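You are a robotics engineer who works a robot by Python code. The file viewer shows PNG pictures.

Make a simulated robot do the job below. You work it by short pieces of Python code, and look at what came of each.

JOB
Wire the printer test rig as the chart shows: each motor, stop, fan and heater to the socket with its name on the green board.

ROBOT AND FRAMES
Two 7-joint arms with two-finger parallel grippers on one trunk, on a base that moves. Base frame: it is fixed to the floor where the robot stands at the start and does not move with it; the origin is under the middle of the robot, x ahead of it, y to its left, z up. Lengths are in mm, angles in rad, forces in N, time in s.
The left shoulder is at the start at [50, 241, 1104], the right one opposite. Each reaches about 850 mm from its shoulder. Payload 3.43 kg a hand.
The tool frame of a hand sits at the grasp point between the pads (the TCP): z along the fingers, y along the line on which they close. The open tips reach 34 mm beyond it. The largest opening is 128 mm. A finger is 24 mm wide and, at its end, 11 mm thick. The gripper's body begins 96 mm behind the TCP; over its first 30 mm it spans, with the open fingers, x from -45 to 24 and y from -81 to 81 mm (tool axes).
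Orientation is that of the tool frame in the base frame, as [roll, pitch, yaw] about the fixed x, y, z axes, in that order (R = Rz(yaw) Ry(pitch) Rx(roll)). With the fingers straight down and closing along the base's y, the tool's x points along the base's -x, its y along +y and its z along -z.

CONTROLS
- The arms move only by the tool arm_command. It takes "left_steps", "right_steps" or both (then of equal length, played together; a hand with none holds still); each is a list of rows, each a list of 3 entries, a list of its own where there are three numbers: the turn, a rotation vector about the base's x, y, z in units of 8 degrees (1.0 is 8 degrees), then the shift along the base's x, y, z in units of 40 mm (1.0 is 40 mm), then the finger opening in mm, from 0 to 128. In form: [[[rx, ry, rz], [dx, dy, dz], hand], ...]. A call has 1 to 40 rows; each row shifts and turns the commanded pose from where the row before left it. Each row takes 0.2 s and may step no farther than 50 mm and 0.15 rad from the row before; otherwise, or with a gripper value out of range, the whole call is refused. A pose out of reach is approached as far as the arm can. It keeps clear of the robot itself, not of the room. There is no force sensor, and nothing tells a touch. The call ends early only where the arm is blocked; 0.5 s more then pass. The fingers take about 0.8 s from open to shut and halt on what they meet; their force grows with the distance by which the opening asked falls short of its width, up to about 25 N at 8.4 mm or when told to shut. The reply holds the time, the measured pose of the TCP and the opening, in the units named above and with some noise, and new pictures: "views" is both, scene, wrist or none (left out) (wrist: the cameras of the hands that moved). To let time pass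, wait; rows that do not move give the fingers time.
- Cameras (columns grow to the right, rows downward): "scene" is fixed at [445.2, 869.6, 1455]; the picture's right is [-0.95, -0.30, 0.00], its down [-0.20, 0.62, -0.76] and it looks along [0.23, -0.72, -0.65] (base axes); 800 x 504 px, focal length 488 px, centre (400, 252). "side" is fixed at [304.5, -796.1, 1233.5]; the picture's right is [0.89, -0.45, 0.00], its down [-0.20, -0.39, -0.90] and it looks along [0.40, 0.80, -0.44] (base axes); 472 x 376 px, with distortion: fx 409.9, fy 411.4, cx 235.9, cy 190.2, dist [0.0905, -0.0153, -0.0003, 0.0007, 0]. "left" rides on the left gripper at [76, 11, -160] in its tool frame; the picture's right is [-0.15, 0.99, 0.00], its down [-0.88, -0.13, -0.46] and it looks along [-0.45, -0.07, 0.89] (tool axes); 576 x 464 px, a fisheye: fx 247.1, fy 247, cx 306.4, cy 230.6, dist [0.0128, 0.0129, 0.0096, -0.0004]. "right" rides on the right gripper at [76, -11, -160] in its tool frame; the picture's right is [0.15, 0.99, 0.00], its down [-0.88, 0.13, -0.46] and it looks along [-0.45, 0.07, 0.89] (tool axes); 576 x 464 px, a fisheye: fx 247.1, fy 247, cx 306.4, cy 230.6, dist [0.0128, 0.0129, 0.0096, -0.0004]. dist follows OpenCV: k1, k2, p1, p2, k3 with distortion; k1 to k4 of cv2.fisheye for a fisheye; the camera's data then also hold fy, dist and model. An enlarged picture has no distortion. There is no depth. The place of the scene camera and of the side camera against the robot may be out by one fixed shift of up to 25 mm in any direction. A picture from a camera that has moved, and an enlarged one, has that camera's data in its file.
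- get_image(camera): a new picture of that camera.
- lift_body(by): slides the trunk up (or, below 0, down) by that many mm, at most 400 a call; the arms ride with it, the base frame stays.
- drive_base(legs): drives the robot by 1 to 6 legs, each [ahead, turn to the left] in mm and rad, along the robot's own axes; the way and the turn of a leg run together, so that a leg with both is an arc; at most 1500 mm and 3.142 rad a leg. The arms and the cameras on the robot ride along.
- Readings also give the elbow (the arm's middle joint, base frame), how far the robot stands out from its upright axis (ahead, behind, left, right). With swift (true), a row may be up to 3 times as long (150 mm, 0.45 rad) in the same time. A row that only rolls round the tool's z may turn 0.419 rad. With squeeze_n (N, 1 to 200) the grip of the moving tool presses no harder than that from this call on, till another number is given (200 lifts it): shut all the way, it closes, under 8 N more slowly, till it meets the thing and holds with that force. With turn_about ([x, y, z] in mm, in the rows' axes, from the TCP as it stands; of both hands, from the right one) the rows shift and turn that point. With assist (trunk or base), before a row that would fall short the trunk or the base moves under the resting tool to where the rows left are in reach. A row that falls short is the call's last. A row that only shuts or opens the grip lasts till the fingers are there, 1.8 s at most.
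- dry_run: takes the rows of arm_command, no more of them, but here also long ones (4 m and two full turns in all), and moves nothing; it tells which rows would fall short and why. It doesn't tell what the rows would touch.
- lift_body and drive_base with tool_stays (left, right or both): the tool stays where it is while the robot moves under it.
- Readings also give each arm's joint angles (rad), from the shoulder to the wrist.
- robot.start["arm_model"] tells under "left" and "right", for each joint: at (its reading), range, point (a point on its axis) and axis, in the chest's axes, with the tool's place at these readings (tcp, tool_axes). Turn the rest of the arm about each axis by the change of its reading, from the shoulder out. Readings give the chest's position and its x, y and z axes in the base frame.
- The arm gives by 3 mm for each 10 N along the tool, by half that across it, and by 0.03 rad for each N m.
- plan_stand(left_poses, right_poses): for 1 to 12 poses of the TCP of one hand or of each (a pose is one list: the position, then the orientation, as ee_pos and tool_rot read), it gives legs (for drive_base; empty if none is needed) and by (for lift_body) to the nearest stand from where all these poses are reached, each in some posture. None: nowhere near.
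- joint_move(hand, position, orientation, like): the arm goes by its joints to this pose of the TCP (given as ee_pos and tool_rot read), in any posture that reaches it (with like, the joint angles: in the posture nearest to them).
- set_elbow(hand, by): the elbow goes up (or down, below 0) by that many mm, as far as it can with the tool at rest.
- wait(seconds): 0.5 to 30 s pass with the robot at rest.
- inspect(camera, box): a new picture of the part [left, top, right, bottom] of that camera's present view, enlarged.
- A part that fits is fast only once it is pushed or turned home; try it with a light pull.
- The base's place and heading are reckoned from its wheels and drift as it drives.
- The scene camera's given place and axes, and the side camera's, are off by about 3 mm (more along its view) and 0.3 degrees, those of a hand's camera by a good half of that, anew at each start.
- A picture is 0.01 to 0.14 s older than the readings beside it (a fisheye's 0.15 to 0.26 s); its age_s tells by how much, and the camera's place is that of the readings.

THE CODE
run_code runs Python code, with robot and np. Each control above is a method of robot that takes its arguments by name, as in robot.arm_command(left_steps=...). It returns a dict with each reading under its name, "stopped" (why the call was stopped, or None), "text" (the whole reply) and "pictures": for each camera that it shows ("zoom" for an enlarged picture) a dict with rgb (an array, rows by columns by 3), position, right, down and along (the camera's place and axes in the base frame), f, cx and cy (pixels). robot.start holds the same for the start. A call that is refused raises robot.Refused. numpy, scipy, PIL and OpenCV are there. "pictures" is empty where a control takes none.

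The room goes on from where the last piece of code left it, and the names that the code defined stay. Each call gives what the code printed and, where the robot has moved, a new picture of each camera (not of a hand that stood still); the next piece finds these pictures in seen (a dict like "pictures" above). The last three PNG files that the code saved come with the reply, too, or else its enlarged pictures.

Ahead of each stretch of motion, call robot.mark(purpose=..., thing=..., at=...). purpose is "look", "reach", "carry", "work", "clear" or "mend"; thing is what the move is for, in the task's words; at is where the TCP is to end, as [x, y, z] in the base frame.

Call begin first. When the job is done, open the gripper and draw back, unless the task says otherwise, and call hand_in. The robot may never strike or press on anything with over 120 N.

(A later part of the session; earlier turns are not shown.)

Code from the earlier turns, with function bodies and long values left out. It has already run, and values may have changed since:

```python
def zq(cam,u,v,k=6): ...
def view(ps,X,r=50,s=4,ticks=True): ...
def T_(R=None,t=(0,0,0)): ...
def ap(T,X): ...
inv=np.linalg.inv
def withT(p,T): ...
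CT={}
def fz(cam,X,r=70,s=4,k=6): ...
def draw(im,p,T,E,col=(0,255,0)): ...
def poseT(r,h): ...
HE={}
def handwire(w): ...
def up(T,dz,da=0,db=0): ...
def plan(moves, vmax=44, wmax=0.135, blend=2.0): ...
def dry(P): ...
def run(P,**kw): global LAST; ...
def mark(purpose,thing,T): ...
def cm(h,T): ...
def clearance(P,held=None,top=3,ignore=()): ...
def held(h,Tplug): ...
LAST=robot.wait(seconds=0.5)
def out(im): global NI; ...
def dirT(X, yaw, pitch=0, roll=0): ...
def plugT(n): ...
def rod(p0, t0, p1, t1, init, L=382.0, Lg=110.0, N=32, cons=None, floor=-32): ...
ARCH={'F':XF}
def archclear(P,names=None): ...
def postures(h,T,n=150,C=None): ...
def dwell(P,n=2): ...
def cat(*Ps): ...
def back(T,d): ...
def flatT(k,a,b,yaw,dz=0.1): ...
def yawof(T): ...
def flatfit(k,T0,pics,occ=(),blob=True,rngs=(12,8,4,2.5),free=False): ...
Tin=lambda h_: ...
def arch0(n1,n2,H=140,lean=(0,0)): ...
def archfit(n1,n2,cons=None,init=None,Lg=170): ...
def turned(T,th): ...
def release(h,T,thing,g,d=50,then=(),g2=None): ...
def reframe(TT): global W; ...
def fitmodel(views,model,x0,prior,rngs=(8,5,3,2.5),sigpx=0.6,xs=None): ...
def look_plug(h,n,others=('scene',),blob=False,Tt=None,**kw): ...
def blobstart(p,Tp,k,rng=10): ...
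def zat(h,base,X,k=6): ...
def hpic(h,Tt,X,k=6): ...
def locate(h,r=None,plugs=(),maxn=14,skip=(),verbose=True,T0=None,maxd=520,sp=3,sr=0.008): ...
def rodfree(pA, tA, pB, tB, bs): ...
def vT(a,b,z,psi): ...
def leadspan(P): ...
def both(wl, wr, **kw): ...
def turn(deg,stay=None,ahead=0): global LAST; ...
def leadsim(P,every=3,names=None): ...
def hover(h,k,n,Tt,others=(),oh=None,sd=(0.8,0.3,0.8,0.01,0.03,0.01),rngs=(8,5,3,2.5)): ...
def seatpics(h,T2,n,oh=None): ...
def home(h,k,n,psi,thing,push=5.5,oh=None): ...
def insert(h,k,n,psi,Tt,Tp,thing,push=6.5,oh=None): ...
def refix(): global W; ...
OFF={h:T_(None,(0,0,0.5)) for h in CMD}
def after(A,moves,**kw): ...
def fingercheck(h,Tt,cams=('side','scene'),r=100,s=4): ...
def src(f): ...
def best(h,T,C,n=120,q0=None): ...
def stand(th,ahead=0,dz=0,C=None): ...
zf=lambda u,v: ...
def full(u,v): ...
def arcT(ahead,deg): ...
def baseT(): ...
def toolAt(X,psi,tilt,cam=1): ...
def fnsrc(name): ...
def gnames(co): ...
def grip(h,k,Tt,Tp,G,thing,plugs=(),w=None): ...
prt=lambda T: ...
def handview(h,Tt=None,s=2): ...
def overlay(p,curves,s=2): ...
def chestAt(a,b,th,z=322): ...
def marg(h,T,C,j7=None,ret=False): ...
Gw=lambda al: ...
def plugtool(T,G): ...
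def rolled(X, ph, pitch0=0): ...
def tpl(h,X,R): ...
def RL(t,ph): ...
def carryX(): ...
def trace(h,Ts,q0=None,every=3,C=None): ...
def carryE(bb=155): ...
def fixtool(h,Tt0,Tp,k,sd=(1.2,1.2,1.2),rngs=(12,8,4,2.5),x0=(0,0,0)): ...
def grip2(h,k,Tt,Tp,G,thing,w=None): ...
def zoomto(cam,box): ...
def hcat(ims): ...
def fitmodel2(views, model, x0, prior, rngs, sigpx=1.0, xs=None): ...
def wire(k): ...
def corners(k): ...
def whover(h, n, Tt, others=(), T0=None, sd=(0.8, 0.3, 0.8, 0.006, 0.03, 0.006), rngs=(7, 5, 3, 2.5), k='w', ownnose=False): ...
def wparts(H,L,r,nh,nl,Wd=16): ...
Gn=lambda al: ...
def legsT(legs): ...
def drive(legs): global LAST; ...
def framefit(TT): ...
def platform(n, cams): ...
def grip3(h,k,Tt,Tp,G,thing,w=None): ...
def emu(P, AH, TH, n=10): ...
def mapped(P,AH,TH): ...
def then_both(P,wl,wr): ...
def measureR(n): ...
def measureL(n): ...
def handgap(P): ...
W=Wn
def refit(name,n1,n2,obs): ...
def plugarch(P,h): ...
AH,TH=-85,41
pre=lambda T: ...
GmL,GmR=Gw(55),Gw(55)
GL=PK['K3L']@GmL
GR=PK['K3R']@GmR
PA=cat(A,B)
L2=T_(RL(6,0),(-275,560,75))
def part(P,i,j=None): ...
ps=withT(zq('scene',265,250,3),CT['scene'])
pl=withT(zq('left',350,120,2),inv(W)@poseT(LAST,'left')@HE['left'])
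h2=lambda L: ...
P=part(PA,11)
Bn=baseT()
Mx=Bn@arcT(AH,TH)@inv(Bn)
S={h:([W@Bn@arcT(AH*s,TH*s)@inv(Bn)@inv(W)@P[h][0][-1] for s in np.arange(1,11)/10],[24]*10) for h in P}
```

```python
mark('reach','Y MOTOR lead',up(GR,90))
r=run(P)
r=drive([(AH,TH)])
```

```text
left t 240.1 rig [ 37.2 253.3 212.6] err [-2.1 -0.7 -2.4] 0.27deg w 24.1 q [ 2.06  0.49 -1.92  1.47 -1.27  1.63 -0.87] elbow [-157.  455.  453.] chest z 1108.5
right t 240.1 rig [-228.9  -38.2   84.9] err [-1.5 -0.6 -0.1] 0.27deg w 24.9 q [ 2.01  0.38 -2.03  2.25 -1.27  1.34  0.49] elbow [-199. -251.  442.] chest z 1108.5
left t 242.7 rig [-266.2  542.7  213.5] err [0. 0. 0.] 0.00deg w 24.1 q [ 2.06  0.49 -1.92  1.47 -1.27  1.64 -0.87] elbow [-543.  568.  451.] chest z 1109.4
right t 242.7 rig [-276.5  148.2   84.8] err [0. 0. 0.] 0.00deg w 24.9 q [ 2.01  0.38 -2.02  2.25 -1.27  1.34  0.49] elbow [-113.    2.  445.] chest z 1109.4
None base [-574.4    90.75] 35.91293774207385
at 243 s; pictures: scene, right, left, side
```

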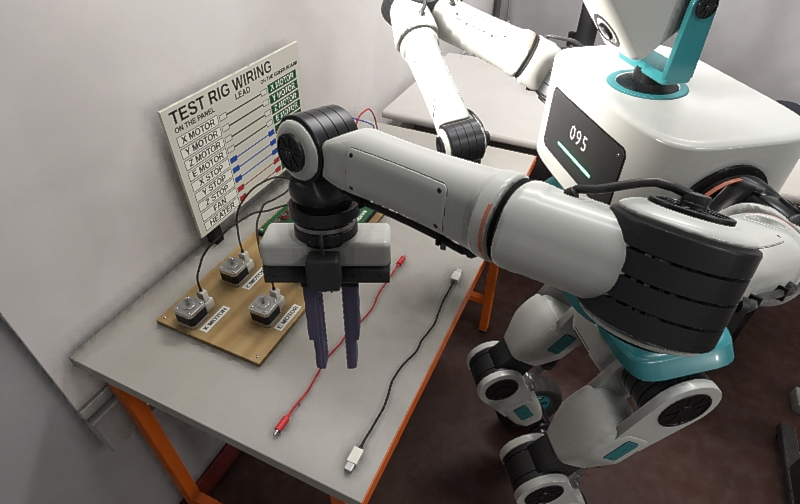

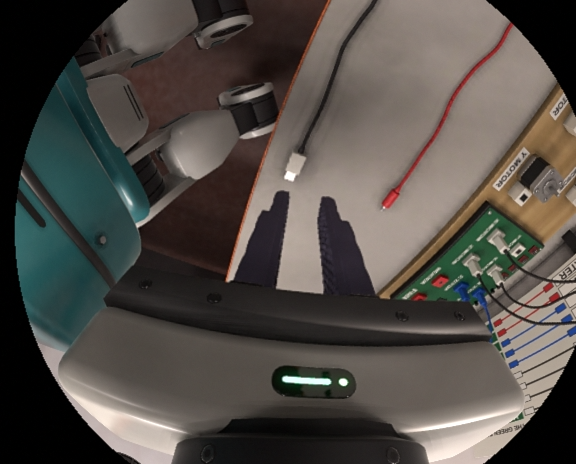

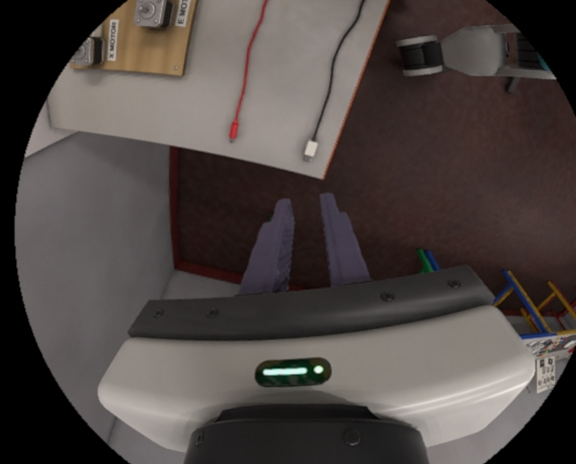

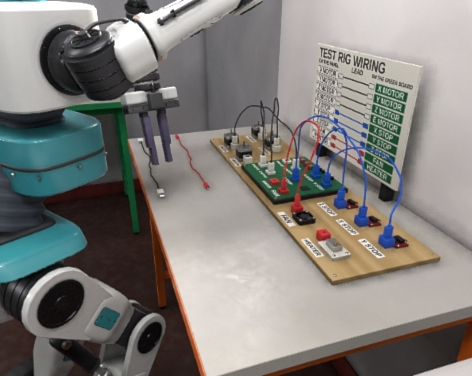

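```python
TT={h:locate(h,sp=8,sr=0.02) for h in ('left','right')}
Wn=framefit(TT)
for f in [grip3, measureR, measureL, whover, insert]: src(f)
```

```text
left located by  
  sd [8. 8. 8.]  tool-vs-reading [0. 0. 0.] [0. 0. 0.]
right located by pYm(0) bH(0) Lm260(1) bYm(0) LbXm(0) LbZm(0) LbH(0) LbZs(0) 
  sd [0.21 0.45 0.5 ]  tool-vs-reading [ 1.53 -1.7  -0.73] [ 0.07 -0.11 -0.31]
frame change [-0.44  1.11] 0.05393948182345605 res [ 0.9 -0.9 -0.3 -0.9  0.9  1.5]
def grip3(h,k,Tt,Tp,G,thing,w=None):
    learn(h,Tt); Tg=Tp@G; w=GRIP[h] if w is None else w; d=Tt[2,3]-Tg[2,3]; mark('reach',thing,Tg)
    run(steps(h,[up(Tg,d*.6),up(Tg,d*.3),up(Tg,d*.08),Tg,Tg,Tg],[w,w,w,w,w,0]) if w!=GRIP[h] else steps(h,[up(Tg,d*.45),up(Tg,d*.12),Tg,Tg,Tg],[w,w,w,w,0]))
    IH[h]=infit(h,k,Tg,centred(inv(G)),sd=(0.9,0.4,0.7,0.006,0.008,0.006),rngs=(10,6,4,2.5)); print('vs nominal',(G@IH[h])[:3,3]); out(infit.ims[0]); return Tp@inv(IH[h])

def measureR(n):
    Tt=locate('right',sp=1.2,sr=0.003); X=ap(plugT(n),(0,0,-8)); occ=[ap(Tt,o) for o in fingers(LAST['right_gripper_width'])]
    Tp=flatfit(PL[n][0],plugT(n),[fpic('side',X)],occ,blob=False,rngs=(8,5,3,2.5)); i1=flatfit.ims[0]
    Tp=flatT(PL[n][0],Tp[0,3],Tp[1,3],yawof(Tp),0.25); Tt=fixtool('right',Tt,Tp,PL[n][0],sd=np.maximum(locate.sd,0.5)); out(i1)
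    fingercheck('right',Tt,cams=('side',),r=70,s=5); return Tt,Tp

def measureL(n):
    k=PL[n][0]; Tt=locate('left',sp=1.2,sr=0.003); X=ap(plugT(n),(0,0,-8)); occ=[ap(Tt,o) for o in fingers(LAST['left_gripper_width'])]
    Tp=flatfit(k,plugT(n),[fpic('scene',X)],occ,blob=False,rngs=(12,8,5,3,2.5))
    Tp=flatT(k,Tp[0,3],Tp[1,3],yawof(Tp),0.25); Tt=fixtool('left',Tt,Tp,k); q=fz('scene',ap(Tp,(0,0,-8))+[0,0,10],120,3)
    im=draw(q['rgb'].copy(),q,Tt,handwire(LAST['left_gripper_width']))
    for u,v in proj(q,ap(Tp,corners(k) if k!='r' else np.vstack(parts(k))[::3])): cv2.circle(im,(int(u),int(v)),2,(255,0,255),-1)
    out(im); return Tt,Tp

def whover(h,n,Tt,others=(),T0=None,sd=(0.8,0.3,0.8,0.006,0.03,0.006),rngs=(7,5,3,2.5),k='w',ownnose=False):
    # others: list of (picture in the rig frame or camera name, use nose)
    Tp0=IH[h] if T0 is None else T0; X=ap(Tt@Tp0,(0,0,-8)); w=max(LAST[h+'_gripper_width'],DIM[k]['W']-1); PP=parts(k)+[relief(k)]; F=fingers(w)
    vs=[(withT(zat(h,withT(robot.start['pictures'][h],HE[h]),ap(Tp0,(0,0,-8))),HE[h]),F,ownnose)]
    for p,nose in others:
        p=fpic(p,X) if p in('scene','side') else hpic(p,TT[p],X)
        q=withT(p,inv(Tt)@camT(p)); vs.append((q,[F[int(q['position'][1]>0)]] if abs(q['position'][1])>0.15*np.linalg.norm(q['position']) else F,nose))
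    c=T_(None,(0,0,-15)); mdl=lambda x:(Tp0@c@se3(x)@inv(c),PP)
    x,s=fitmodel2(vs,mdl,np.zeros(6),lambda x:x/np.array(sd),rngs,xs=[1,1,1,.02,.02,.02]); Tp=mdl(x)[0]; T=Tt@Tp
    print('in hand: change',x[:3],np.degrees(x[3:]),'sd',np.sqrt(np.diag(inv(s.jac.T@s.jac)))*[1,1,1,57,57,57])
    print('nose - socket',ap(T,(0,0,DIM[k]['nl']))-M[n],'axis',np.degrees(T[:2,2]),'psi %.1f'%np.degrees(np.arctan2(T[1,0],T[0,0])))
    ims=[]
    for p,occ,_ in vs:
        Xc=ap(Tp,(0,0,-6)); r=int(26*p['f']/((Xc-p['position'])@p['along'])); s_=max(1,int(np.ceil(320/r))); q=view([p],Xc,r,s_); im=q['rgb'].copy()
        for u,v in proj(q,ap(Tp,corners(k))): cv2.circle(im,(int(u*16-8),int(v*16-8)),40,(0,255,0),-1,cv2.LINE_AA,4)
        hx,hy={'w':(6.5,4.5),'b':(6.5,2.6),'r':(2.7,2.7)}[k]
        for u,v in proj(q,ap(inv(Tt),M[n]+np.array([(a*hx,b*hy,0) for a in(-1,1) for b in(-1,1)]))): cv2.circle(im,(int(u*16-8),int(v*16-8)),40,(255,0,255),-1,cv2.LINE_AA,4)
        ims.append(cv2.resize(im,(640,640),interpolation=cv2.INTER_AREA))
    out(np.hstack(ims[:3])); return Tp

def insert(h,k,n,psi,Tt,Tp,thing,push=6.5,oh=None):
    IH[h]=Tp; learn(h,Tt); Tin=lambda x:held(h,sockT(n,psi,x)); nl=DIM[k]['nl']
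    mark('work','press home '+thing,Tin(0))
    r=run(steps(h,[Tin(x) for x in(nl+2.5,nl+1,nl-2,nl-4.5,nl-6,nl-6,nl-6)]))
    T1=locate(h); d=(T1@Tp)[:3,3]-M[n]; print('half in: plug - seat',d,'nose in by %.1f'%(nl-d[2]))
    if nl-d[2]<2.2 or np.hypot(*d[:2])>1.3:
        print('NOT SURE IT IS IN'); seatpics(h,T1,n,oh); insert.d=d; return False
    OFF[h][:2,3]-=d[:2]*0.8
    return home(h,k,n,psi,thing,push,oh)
at 243 s; pictures: 1439_zoom.png, 1440_zoom.png, 1441_zoom.png
```

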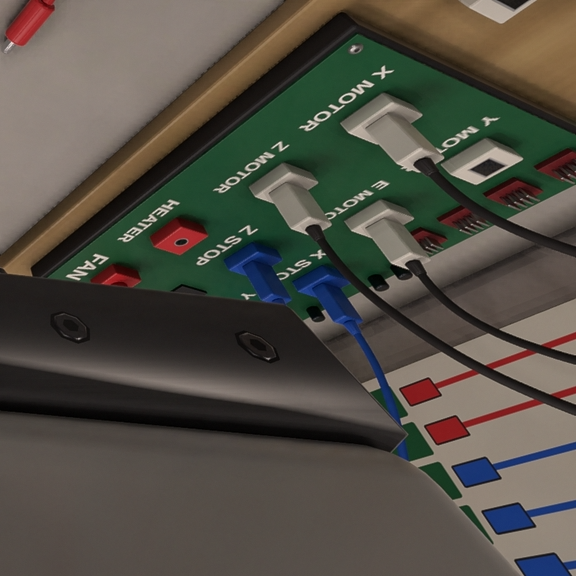

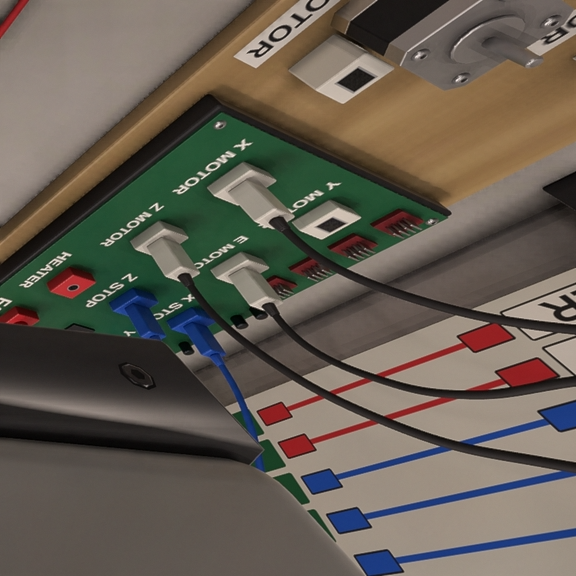

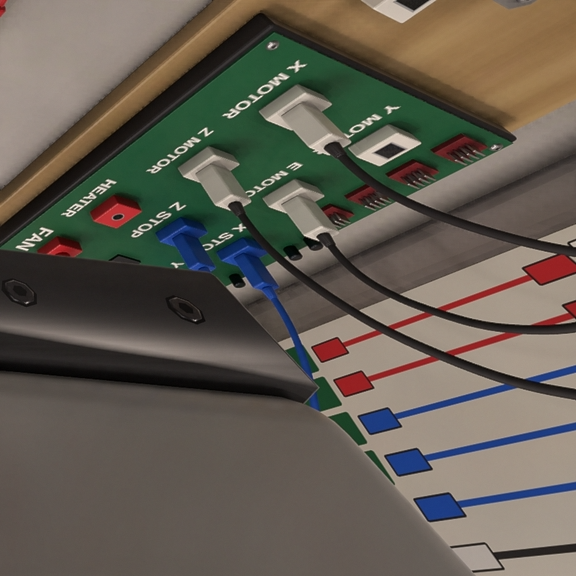

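```python
W=W@T_(None,(-1.4,1.6,0))
for h in OFF: OFF[h]=T_(None,(0,0,0.7))
print(inv(W)@poseT(LAST,'right')-TT['right'])
print(baseT()[:2,3])
P=dwell(plan({'right':dict(w=[cm('right',up(GR,22))],g=25),'left':dict(w=[L2],g=24)}))
clearance(P); handgap(P); dry(P)
trace('right',P['right'][0]); trace('left',P['left'][0]);
```

```text
[[-0.01 -0.   -0.   -0.13]
 [-0.    0.01 -0.    0.1 ]
 [-0.   -0.    0.    0.73]
 [ 0.    0.    0.    0.  ]]
[-573.     89.15]
clearance {'r body': (87.6, 'table', 7), 'r cam': (53.5, 'table', 9), 'r wrist': (110.4, 'table', 7), 'r fing': (23.1, 'table', 7), 'l body': (201.3, 'table', 9), 'l cam': (242.1, 'table', 9), 'l wrist': (272.4, 'table', 9), 'l fing': (73.3, 'table', 9)}
  between hands 78
[(0, 149, 'cam', 'wrist'), (1, 128, 'cam', 'wrist'), (2, 101, 'cam', 'wrist'), (3, 82, 'cam', 'wrist'), (4, 65, 'cam', 'wrist'), (5, 50, 'cam', 'wrist'), (6, 56, 'cam', 'wrist'), (7, 57, 'cam', 'wrist'), (8, 57, 'cam', 'wrist'), (9, 57, 'cam', 'wrist')]
rows 10 | every row is in reach
0 [ 2.    0.35 -2.03  2.22 -1.25  1.35  0.49] 0.0
3 [ 1.86  0.1  -2.11  1.9  -1.08  1.52  0.49] 0.0
6 [ 1.67 -0.1  -2.23  1.52 -0.94  1.73  0.46] 0.0
9 [ 1.65 -0.12 -2.24  1.49 -0.93  1.75  0.45] 0.0
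0 [ 2.05  0.5  -1.92  1.48 -1.28  1.62 -0.89] 0.0
3 [ 1.89  0.6  -1.97  1.59 -1.42  1.41 -1.16] 0.0
6 [ 1.83  0.62 -1.99  1.6  -1.47  1.34 -1.27] 0.0
9 [ 1.83  0.62 -1.99  1.6  -1.47  1.34 -1.27] 0.0
at 243 s; pictures: scene, side
```

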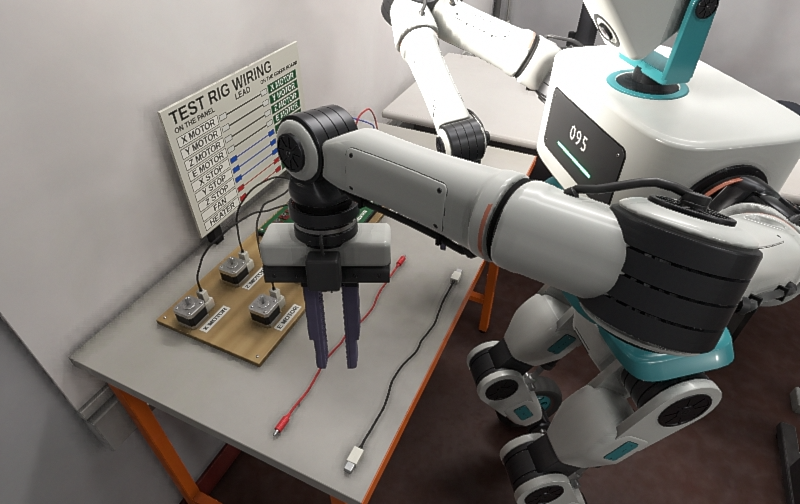

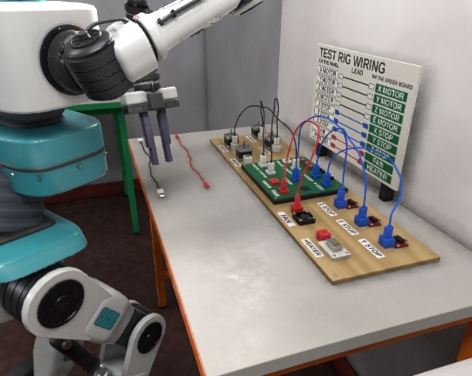

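```python
mark('reach','Y MOTOR lead',up(GR,22))
r=run(P)
Tt,Tp=measureR('K3R')
print(Tp[:3,3],yawof(Tp), plugT('K3R')[:3,3], yawof(plugT('K3R')))
```

```text
right t 244.7 rig [-283.6  161.5   18.6] err [ 0.7  1.1 -0.3] 0.28deg w 24.9 q [ 1.65 -0.11 -2.23  1.49 -0.94  1.76  0.46] elbow [-171.  143.  338.] chest z 1109.8
left t 244.7 rig [-275.6  560.9   74.4] err [-0.5  0.9 -0.6] 0.35deg w 24.1 q [ 1.83  0.62 -1.99  1.6  -1.46  1.33 -1.26] elbow [-562.  595.  386.] chest z 1109.8
right located by  
  sd [1.2 1.2 1.2]  tool-vs-reading [0. 0. 0.] [0. 0. 0.]
plug at [-284.47  124.45  -28.07] yaw -90.9 pitch -0.4 roll -0.0
tool shift [-0.65 -0.07  1.32]
[-284.47  124.45  -28.  ] -90.9275022847293 [-284.4   124.35  -28.28] -90.37543712032644
at 245 s; pictures: scene, right, left, side, o117.png, o118.png, o119.png
```

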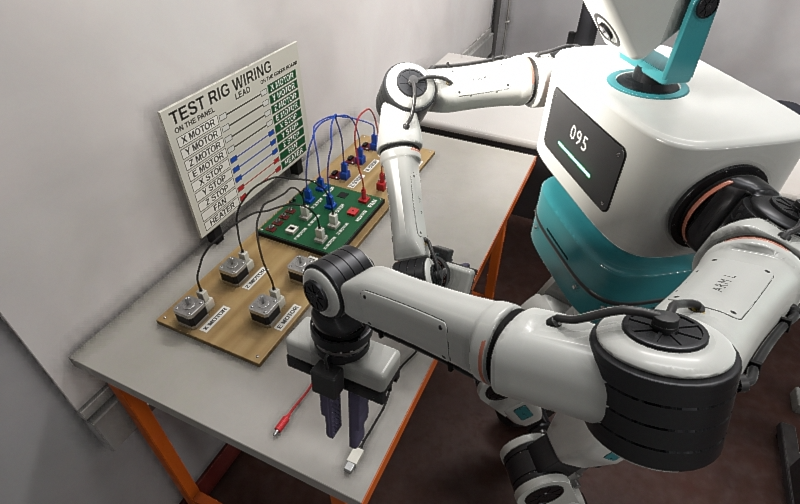

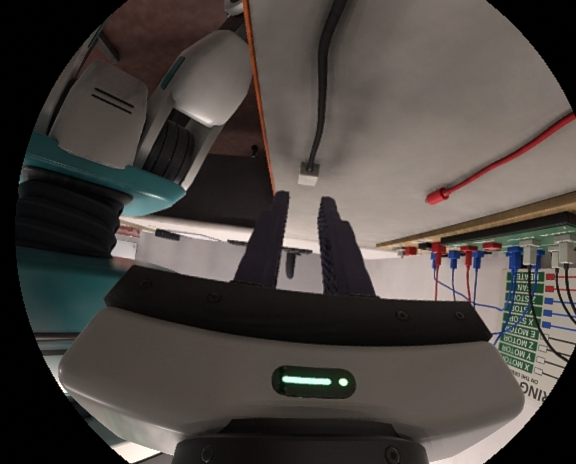

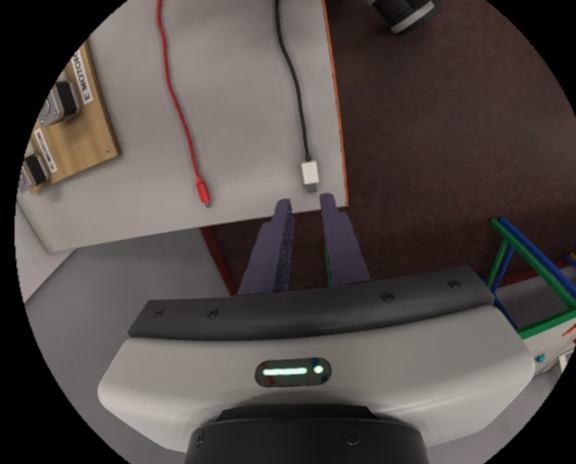

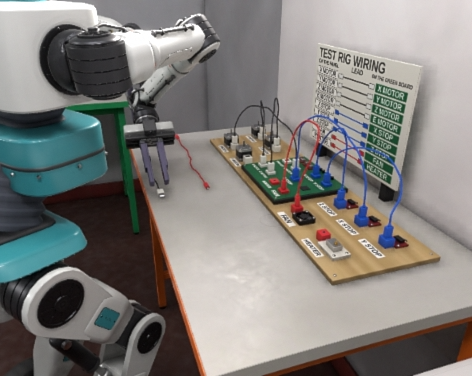

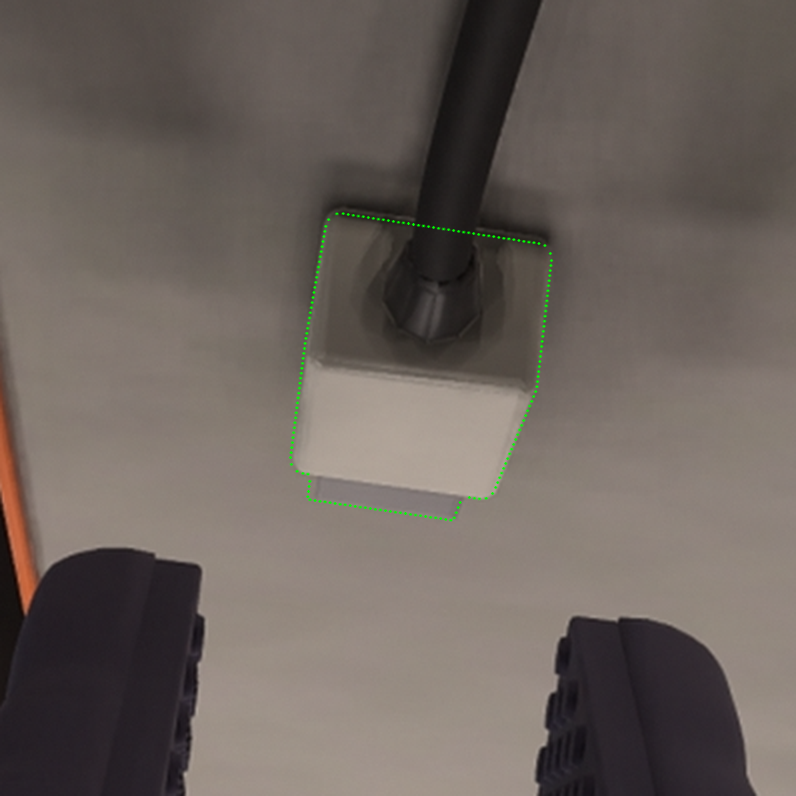

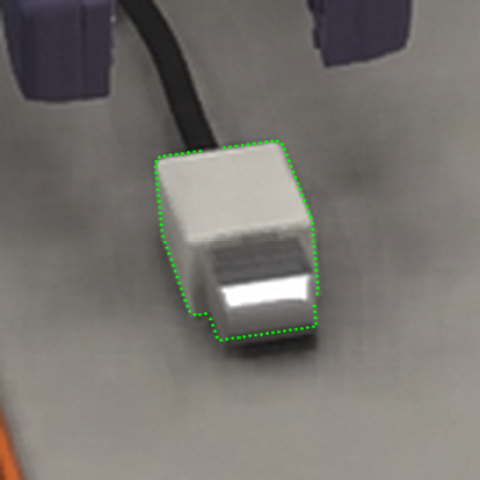

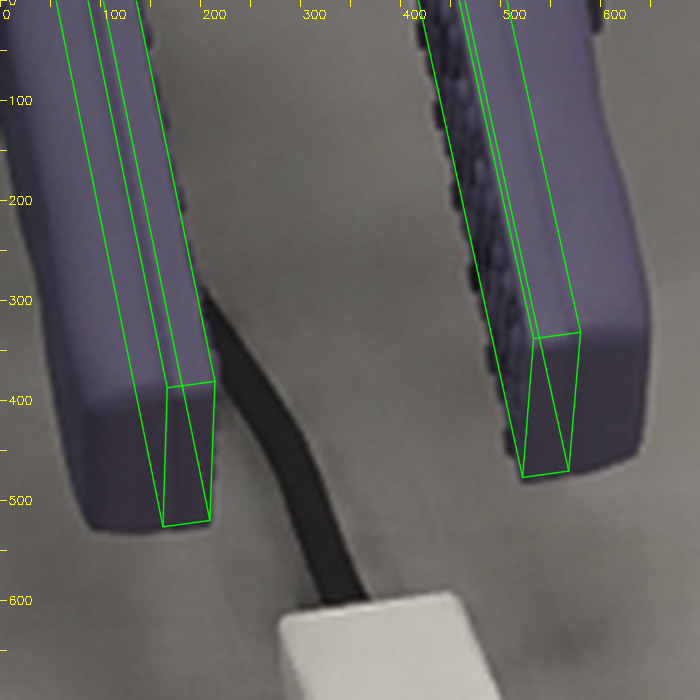

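```python
Tp=flatT('w',-284.45,124.4,-90.7,0.4)
TtR=grip3('right','w',Tt,Tp,GmR,'Y MOTOR lead')
print(LAST['right_gripper_width'])
```

```text
right offset [ 0.11 -1.15 -0.98] [-0.23 -0.08 -0.14]
right t 246.3 rig [-282.4  159.3   -4.5] err [ 1.5 -0.   0.2] 0.17deg w 15.1 q [ 1.58 -0.13 -2.27  1.44 -0.97  1.75  0.44] elbow [-173.  145.  319.] chest z 1109.8
in hand: change [ 0.75 -0.01  0.02] [ 0.03  0.06 -0.03] sd [0.18 0.12 0.64 0.32 0.36 0.31]
vs nominal [ 0.76 -0.02  0.02]
15.1
at 246 s; pictures: scene, right, side, o120.png
```

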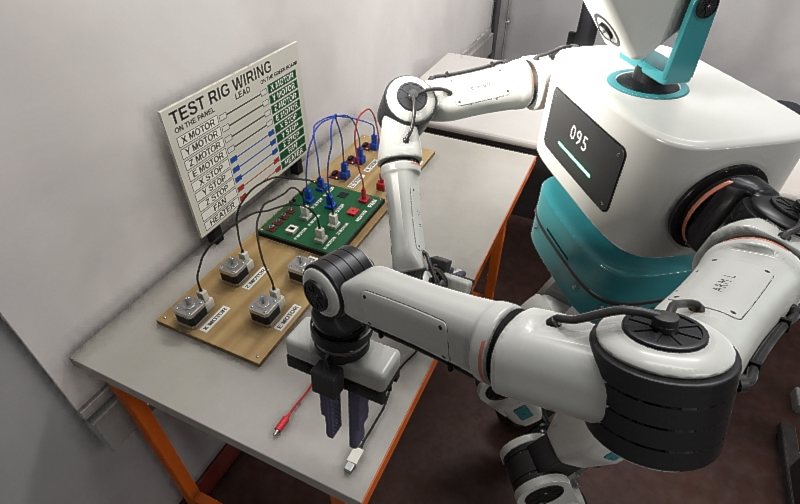

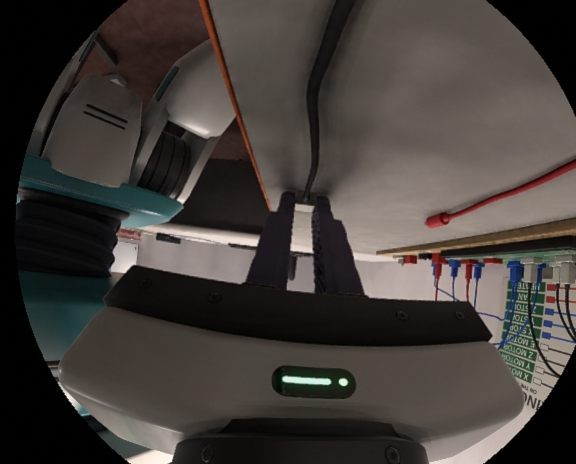

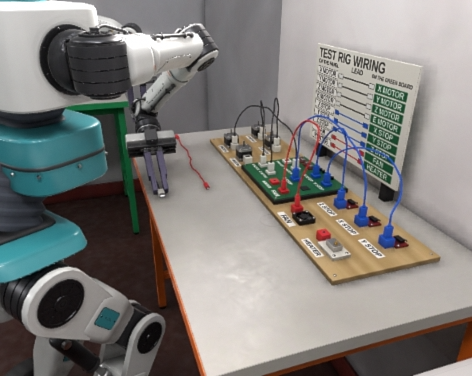

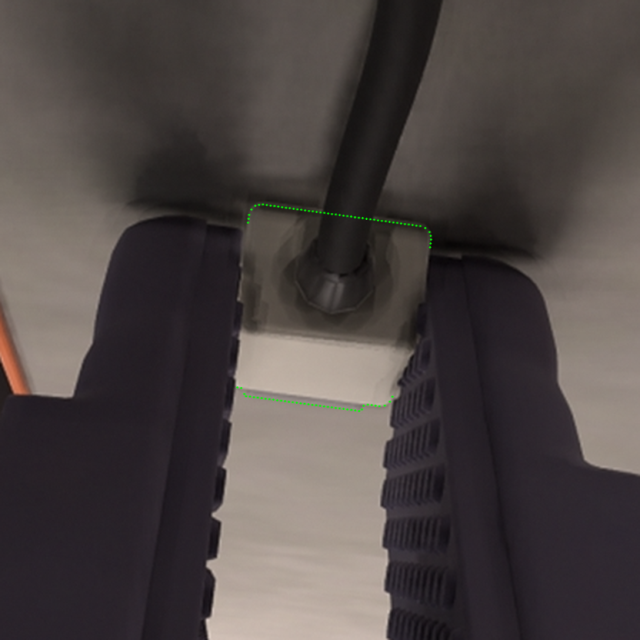

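```python
a_,b_=-284.45,124.4
P=dwell(plan({'right':dict(w=[cm('right',held('right',dirT((a_,b_+8,-18),-90,20))),cm('right',held('right',dirT((a_,b_+25,-12),-90,52)))]),'left':dict(w=[cm('left',up(GL,22))],g=24,delay=4)}))
clearance(P,held={'right':'w'}); handgap(P); t=dry(P)
trace('right',P['right'][0]); trace('left',P['left'][0]);
```

```text
clearance {'r body': (69.9, 'table', 0), 'r cam': (38.0, 'table', 0), 'r wrist': (94.7, 'table', 0), 'r fing': (2.4, 'table', 0), 'r plug': (2.0, 'table', 0), 'l body': (87.6, 'table', 12), 'l cam': (53.5, 'table', 14), 'l wrist': (110.4, 'table', 12), 'l fing': (23.1, 'table', 12)}
  between hands 53
[(0, 71, 'cam', 'wrist'), (1, 66, 'cam', 'wrist'), (2, 70, 'cam', 'wrist'), (3, 95, 'cam', 'wrist'), (4, 116, 'cam', 'wrist'), (5, 122, 'cam', 'cam'), (6, 109, 'cam', 'cam'), (7, 107, 'cam', 'cam'), (8, 93, 'wrist', 'cam'), (9, 58, 'wrist', 'cam'), (10, 36, 'wrist', 'cam'), (11, 33, 'wrist', 'cam'), (12, 34, 'wrist', 'cam'), (13, 34, 'wrist', 'cam'), (14, 34, 'wrist', 'cam')]
rows 15 | every row is in reach
0 [ 1.61 -0.11 -2.25  1.47 -0.97  1.72  0.46] 0.0
3 [ 1.8   0.1  -2.17  1.87 -1.12  1.42  0.6 ] 0.0
6 [ 1.94  0.34 -2.17  2.25 -1.42  1.11  0.78] 0.0
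9 [ 1.98  0.42 -2.2   2.35 -1.56  1.03  0.86] 0.0
12 [ 1.98  0.42 -2.2   2.35 -1.56  1.03  0.86] 0.0
14 [ 1.98  0.42 -2.2   2.35 -1.56  1.03  0.86] 0.0
0 [ 1.83  0.62 -1.99  1.6  -1.47  1.33 -1.27] 0.0
3 [ 1.83  0.62 -1.99  1.6  -1.47  1.33 -1.27] 0.0
6 [ 1.85  0.52 -2.09  1.73 -1.68  1.35 -1.  ] 0.0
9 [ 1.81  0.27 -2.23  1.79 -1.94  1.5  -0.62] 0.0
12 [ 1.72  0.08 -2.33  1.73 -2.02  1.66 -0.45] 0.0
14 [ 1.72  0.08 -2.33  1.73 -2.02  1.66 -0.45] 0.0
at 246 s; pictures: scene, side
```

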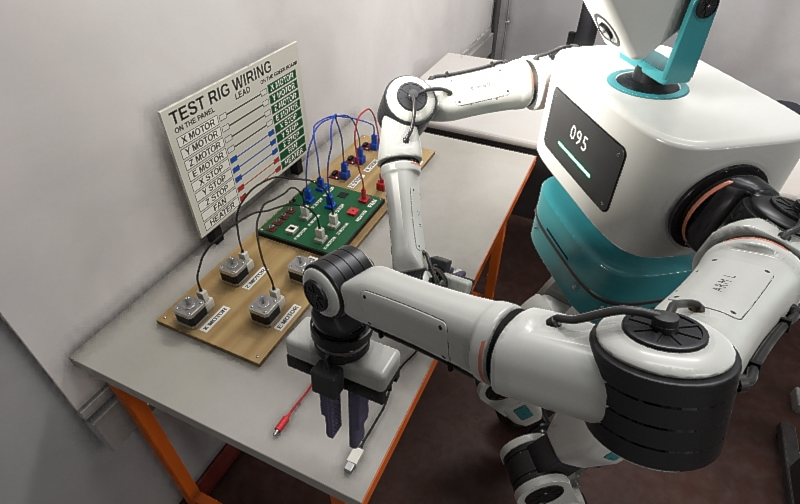

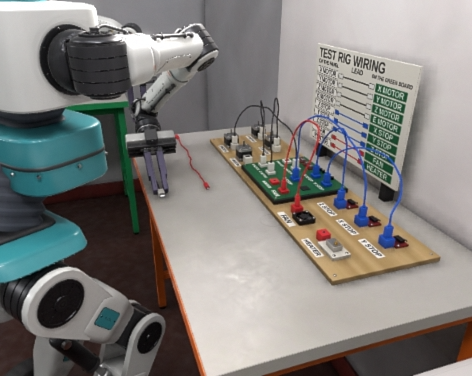

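```python
mark('reach','Y MOTOR lead',up(GL,22))
r=run(P)
TtL,TpL=measureL('K3L')
print(TpL[:3,3],yawof(TpL), plugT('K3L')[:3,3], yawof(plugT('K3L')))
```

```text
right t 249.4 rig [-283.5  150.9   30.1] err [ 0.7 -1.1  0.3] 0.10deg w 15.0 q [ 1.96  0.43 -2.2   2.36 -1.58  1.04  0.86] elbow [-102.  -12.  426.] chest z 1110.9
left t 249.4 rig [-282.4  532.9   18.3] err [-1.1  1.6 -0.6] 0.20deg w 24.1 q [ 1.71  0.09 -2.32  1.73 -2.04  1.67 -0.45] elbow [-430.  504.  358.] chest z 1110.9
left located by  
  sd [1.2 1.2 1.2]  tool-vs-reading [0. 0. 0.] [0. 0. 0.]
plug at [-280.86  565.53  -28.12] yaw 89.1 pitch -0.2 roll -0.0
tool shift [ 0.42 -0.22  0.81]
[-280.86  565.53  -28.  ] 89.06972565635091 [-280.89  567.34  -28.17] 89.65475211074889
at 249 s; pictures: scene, right, left, side, o121.png, o122.png
```

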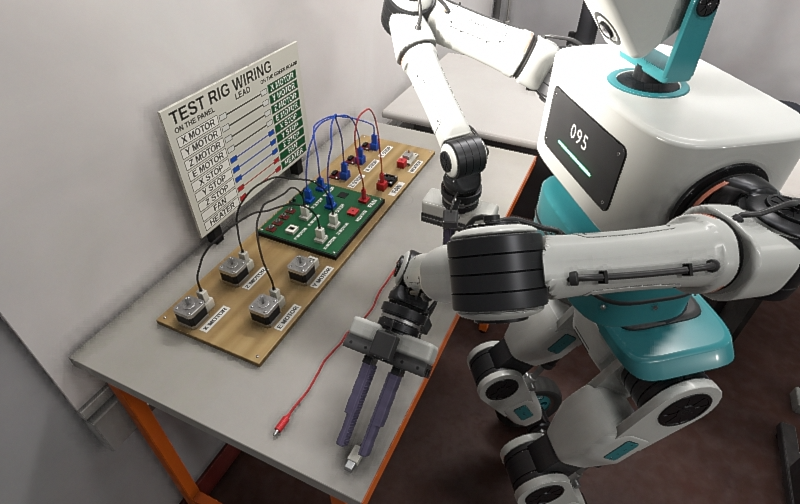

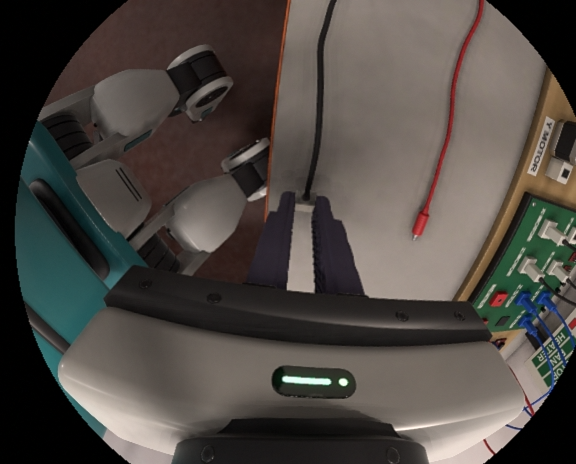

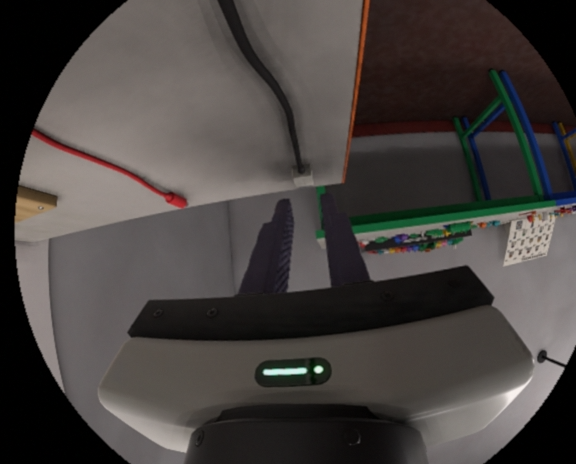

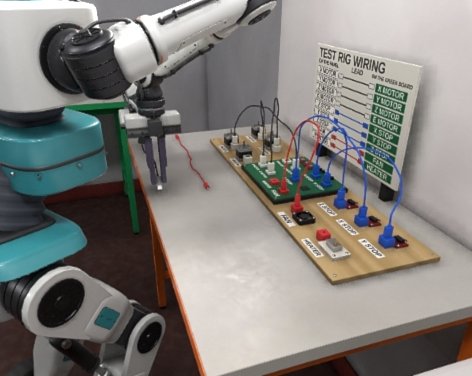

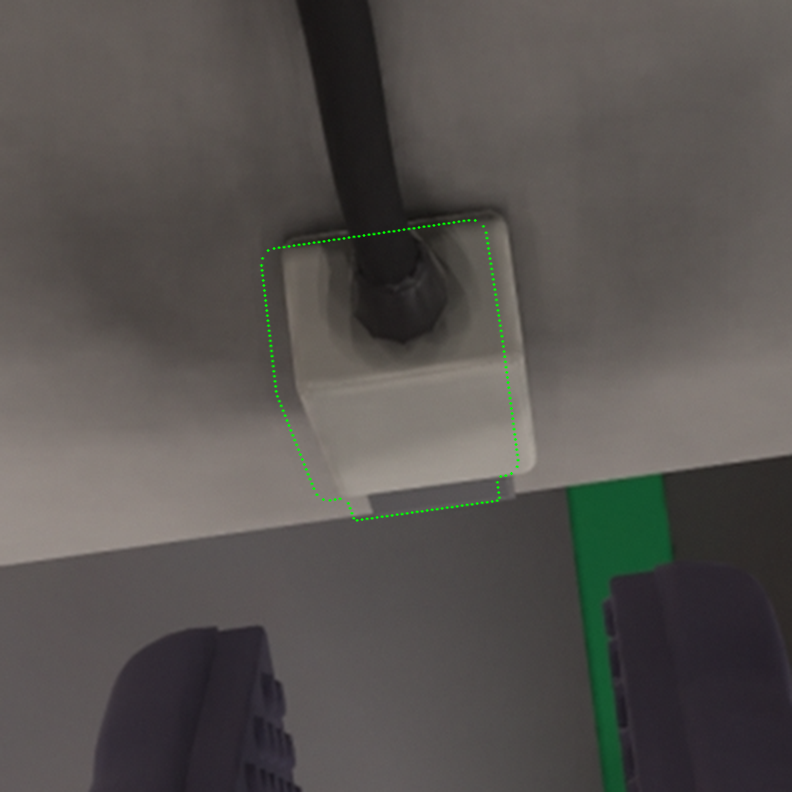

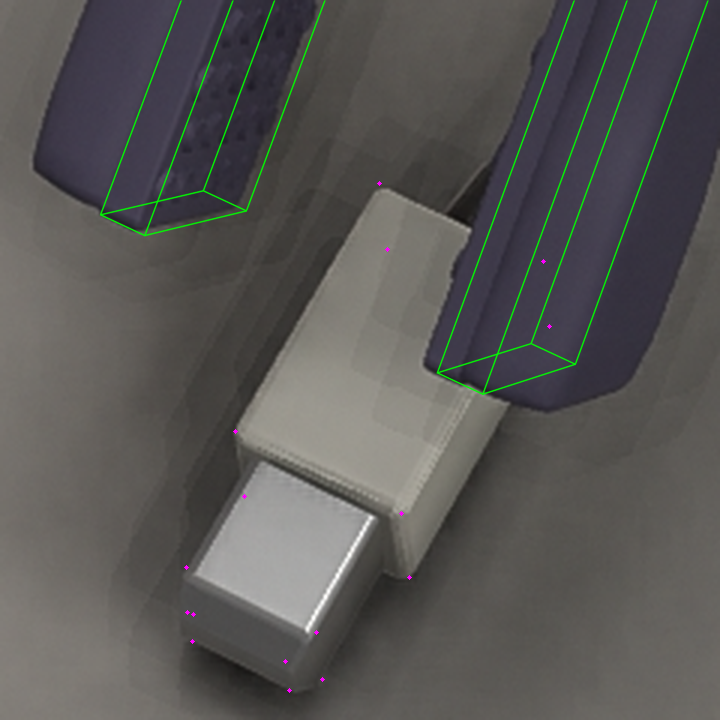

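```python
TtL2=fixtool('left',TtL,TpL,'w',x0=(-1.45,0,0),rngs=(5,4,2.5))
q=fz('scene',ap(TpL,(0,0,-8))+[0,0,10],120,3); out(draw(q['rgb'].copy(),q,TtL2,handwire(LAST['left_gripper_width'])))
```

```text
tool shift [ 1.54 -0.   -0.1 ]
at 249 s; pictures: o123.png, o124.png
```

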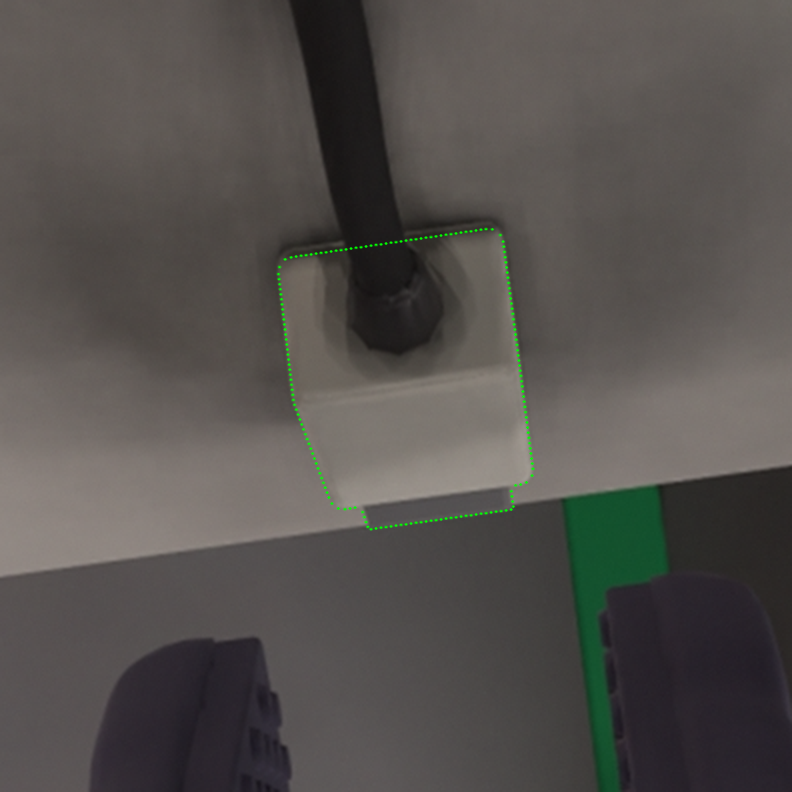

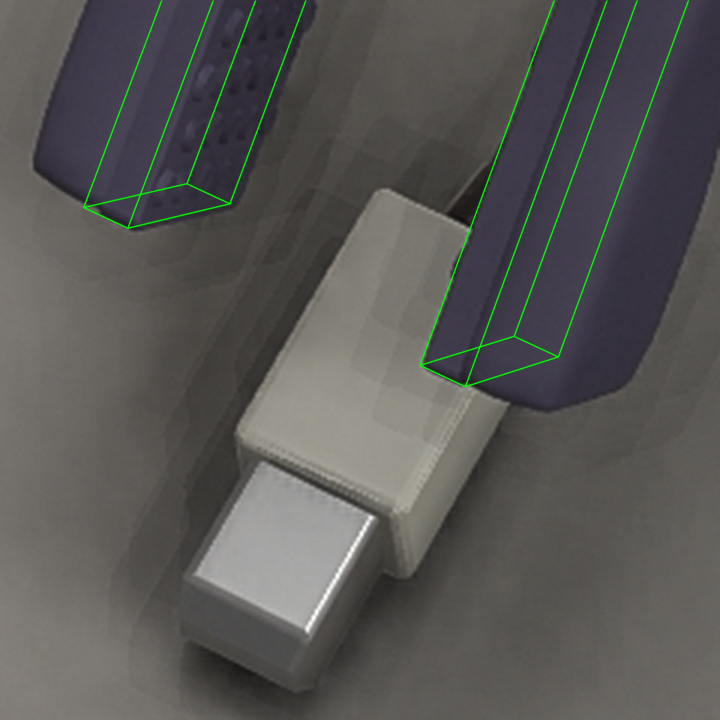

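```python
TpL=flatT('w',TpL[0,3],TpL[1,3],89.3,0.4)
TtL=grip3('left','w',TtL2,TpL,GmL,'Y MOTOR lead')
print(LAST['left_gripper_width'])
```

```text
left offset [-0.67 -1.24 -0.08] [-0.18  0.05 -0.08]
left t 251.1 rig [-282.1  530.8   -4.4] err [ 0.2  2.4 -0.7] 0.34deg w 15.0 q [ 1.67  0.08 -2.34  1.71 -2.06  1.65 -0.43] elbow [-427.  505.  338.] chest z 1105.3
in hand: change [ 0.59 -0.01  0.16] [-0.04 -0.31  0.11] sd [0.18 0.12 0.64 0.32 0.33 0.31]
vs nominal [ 0.51 -0.    0.16]
15.0
at 251 s; pictures: scene, left, side, o125.png
```

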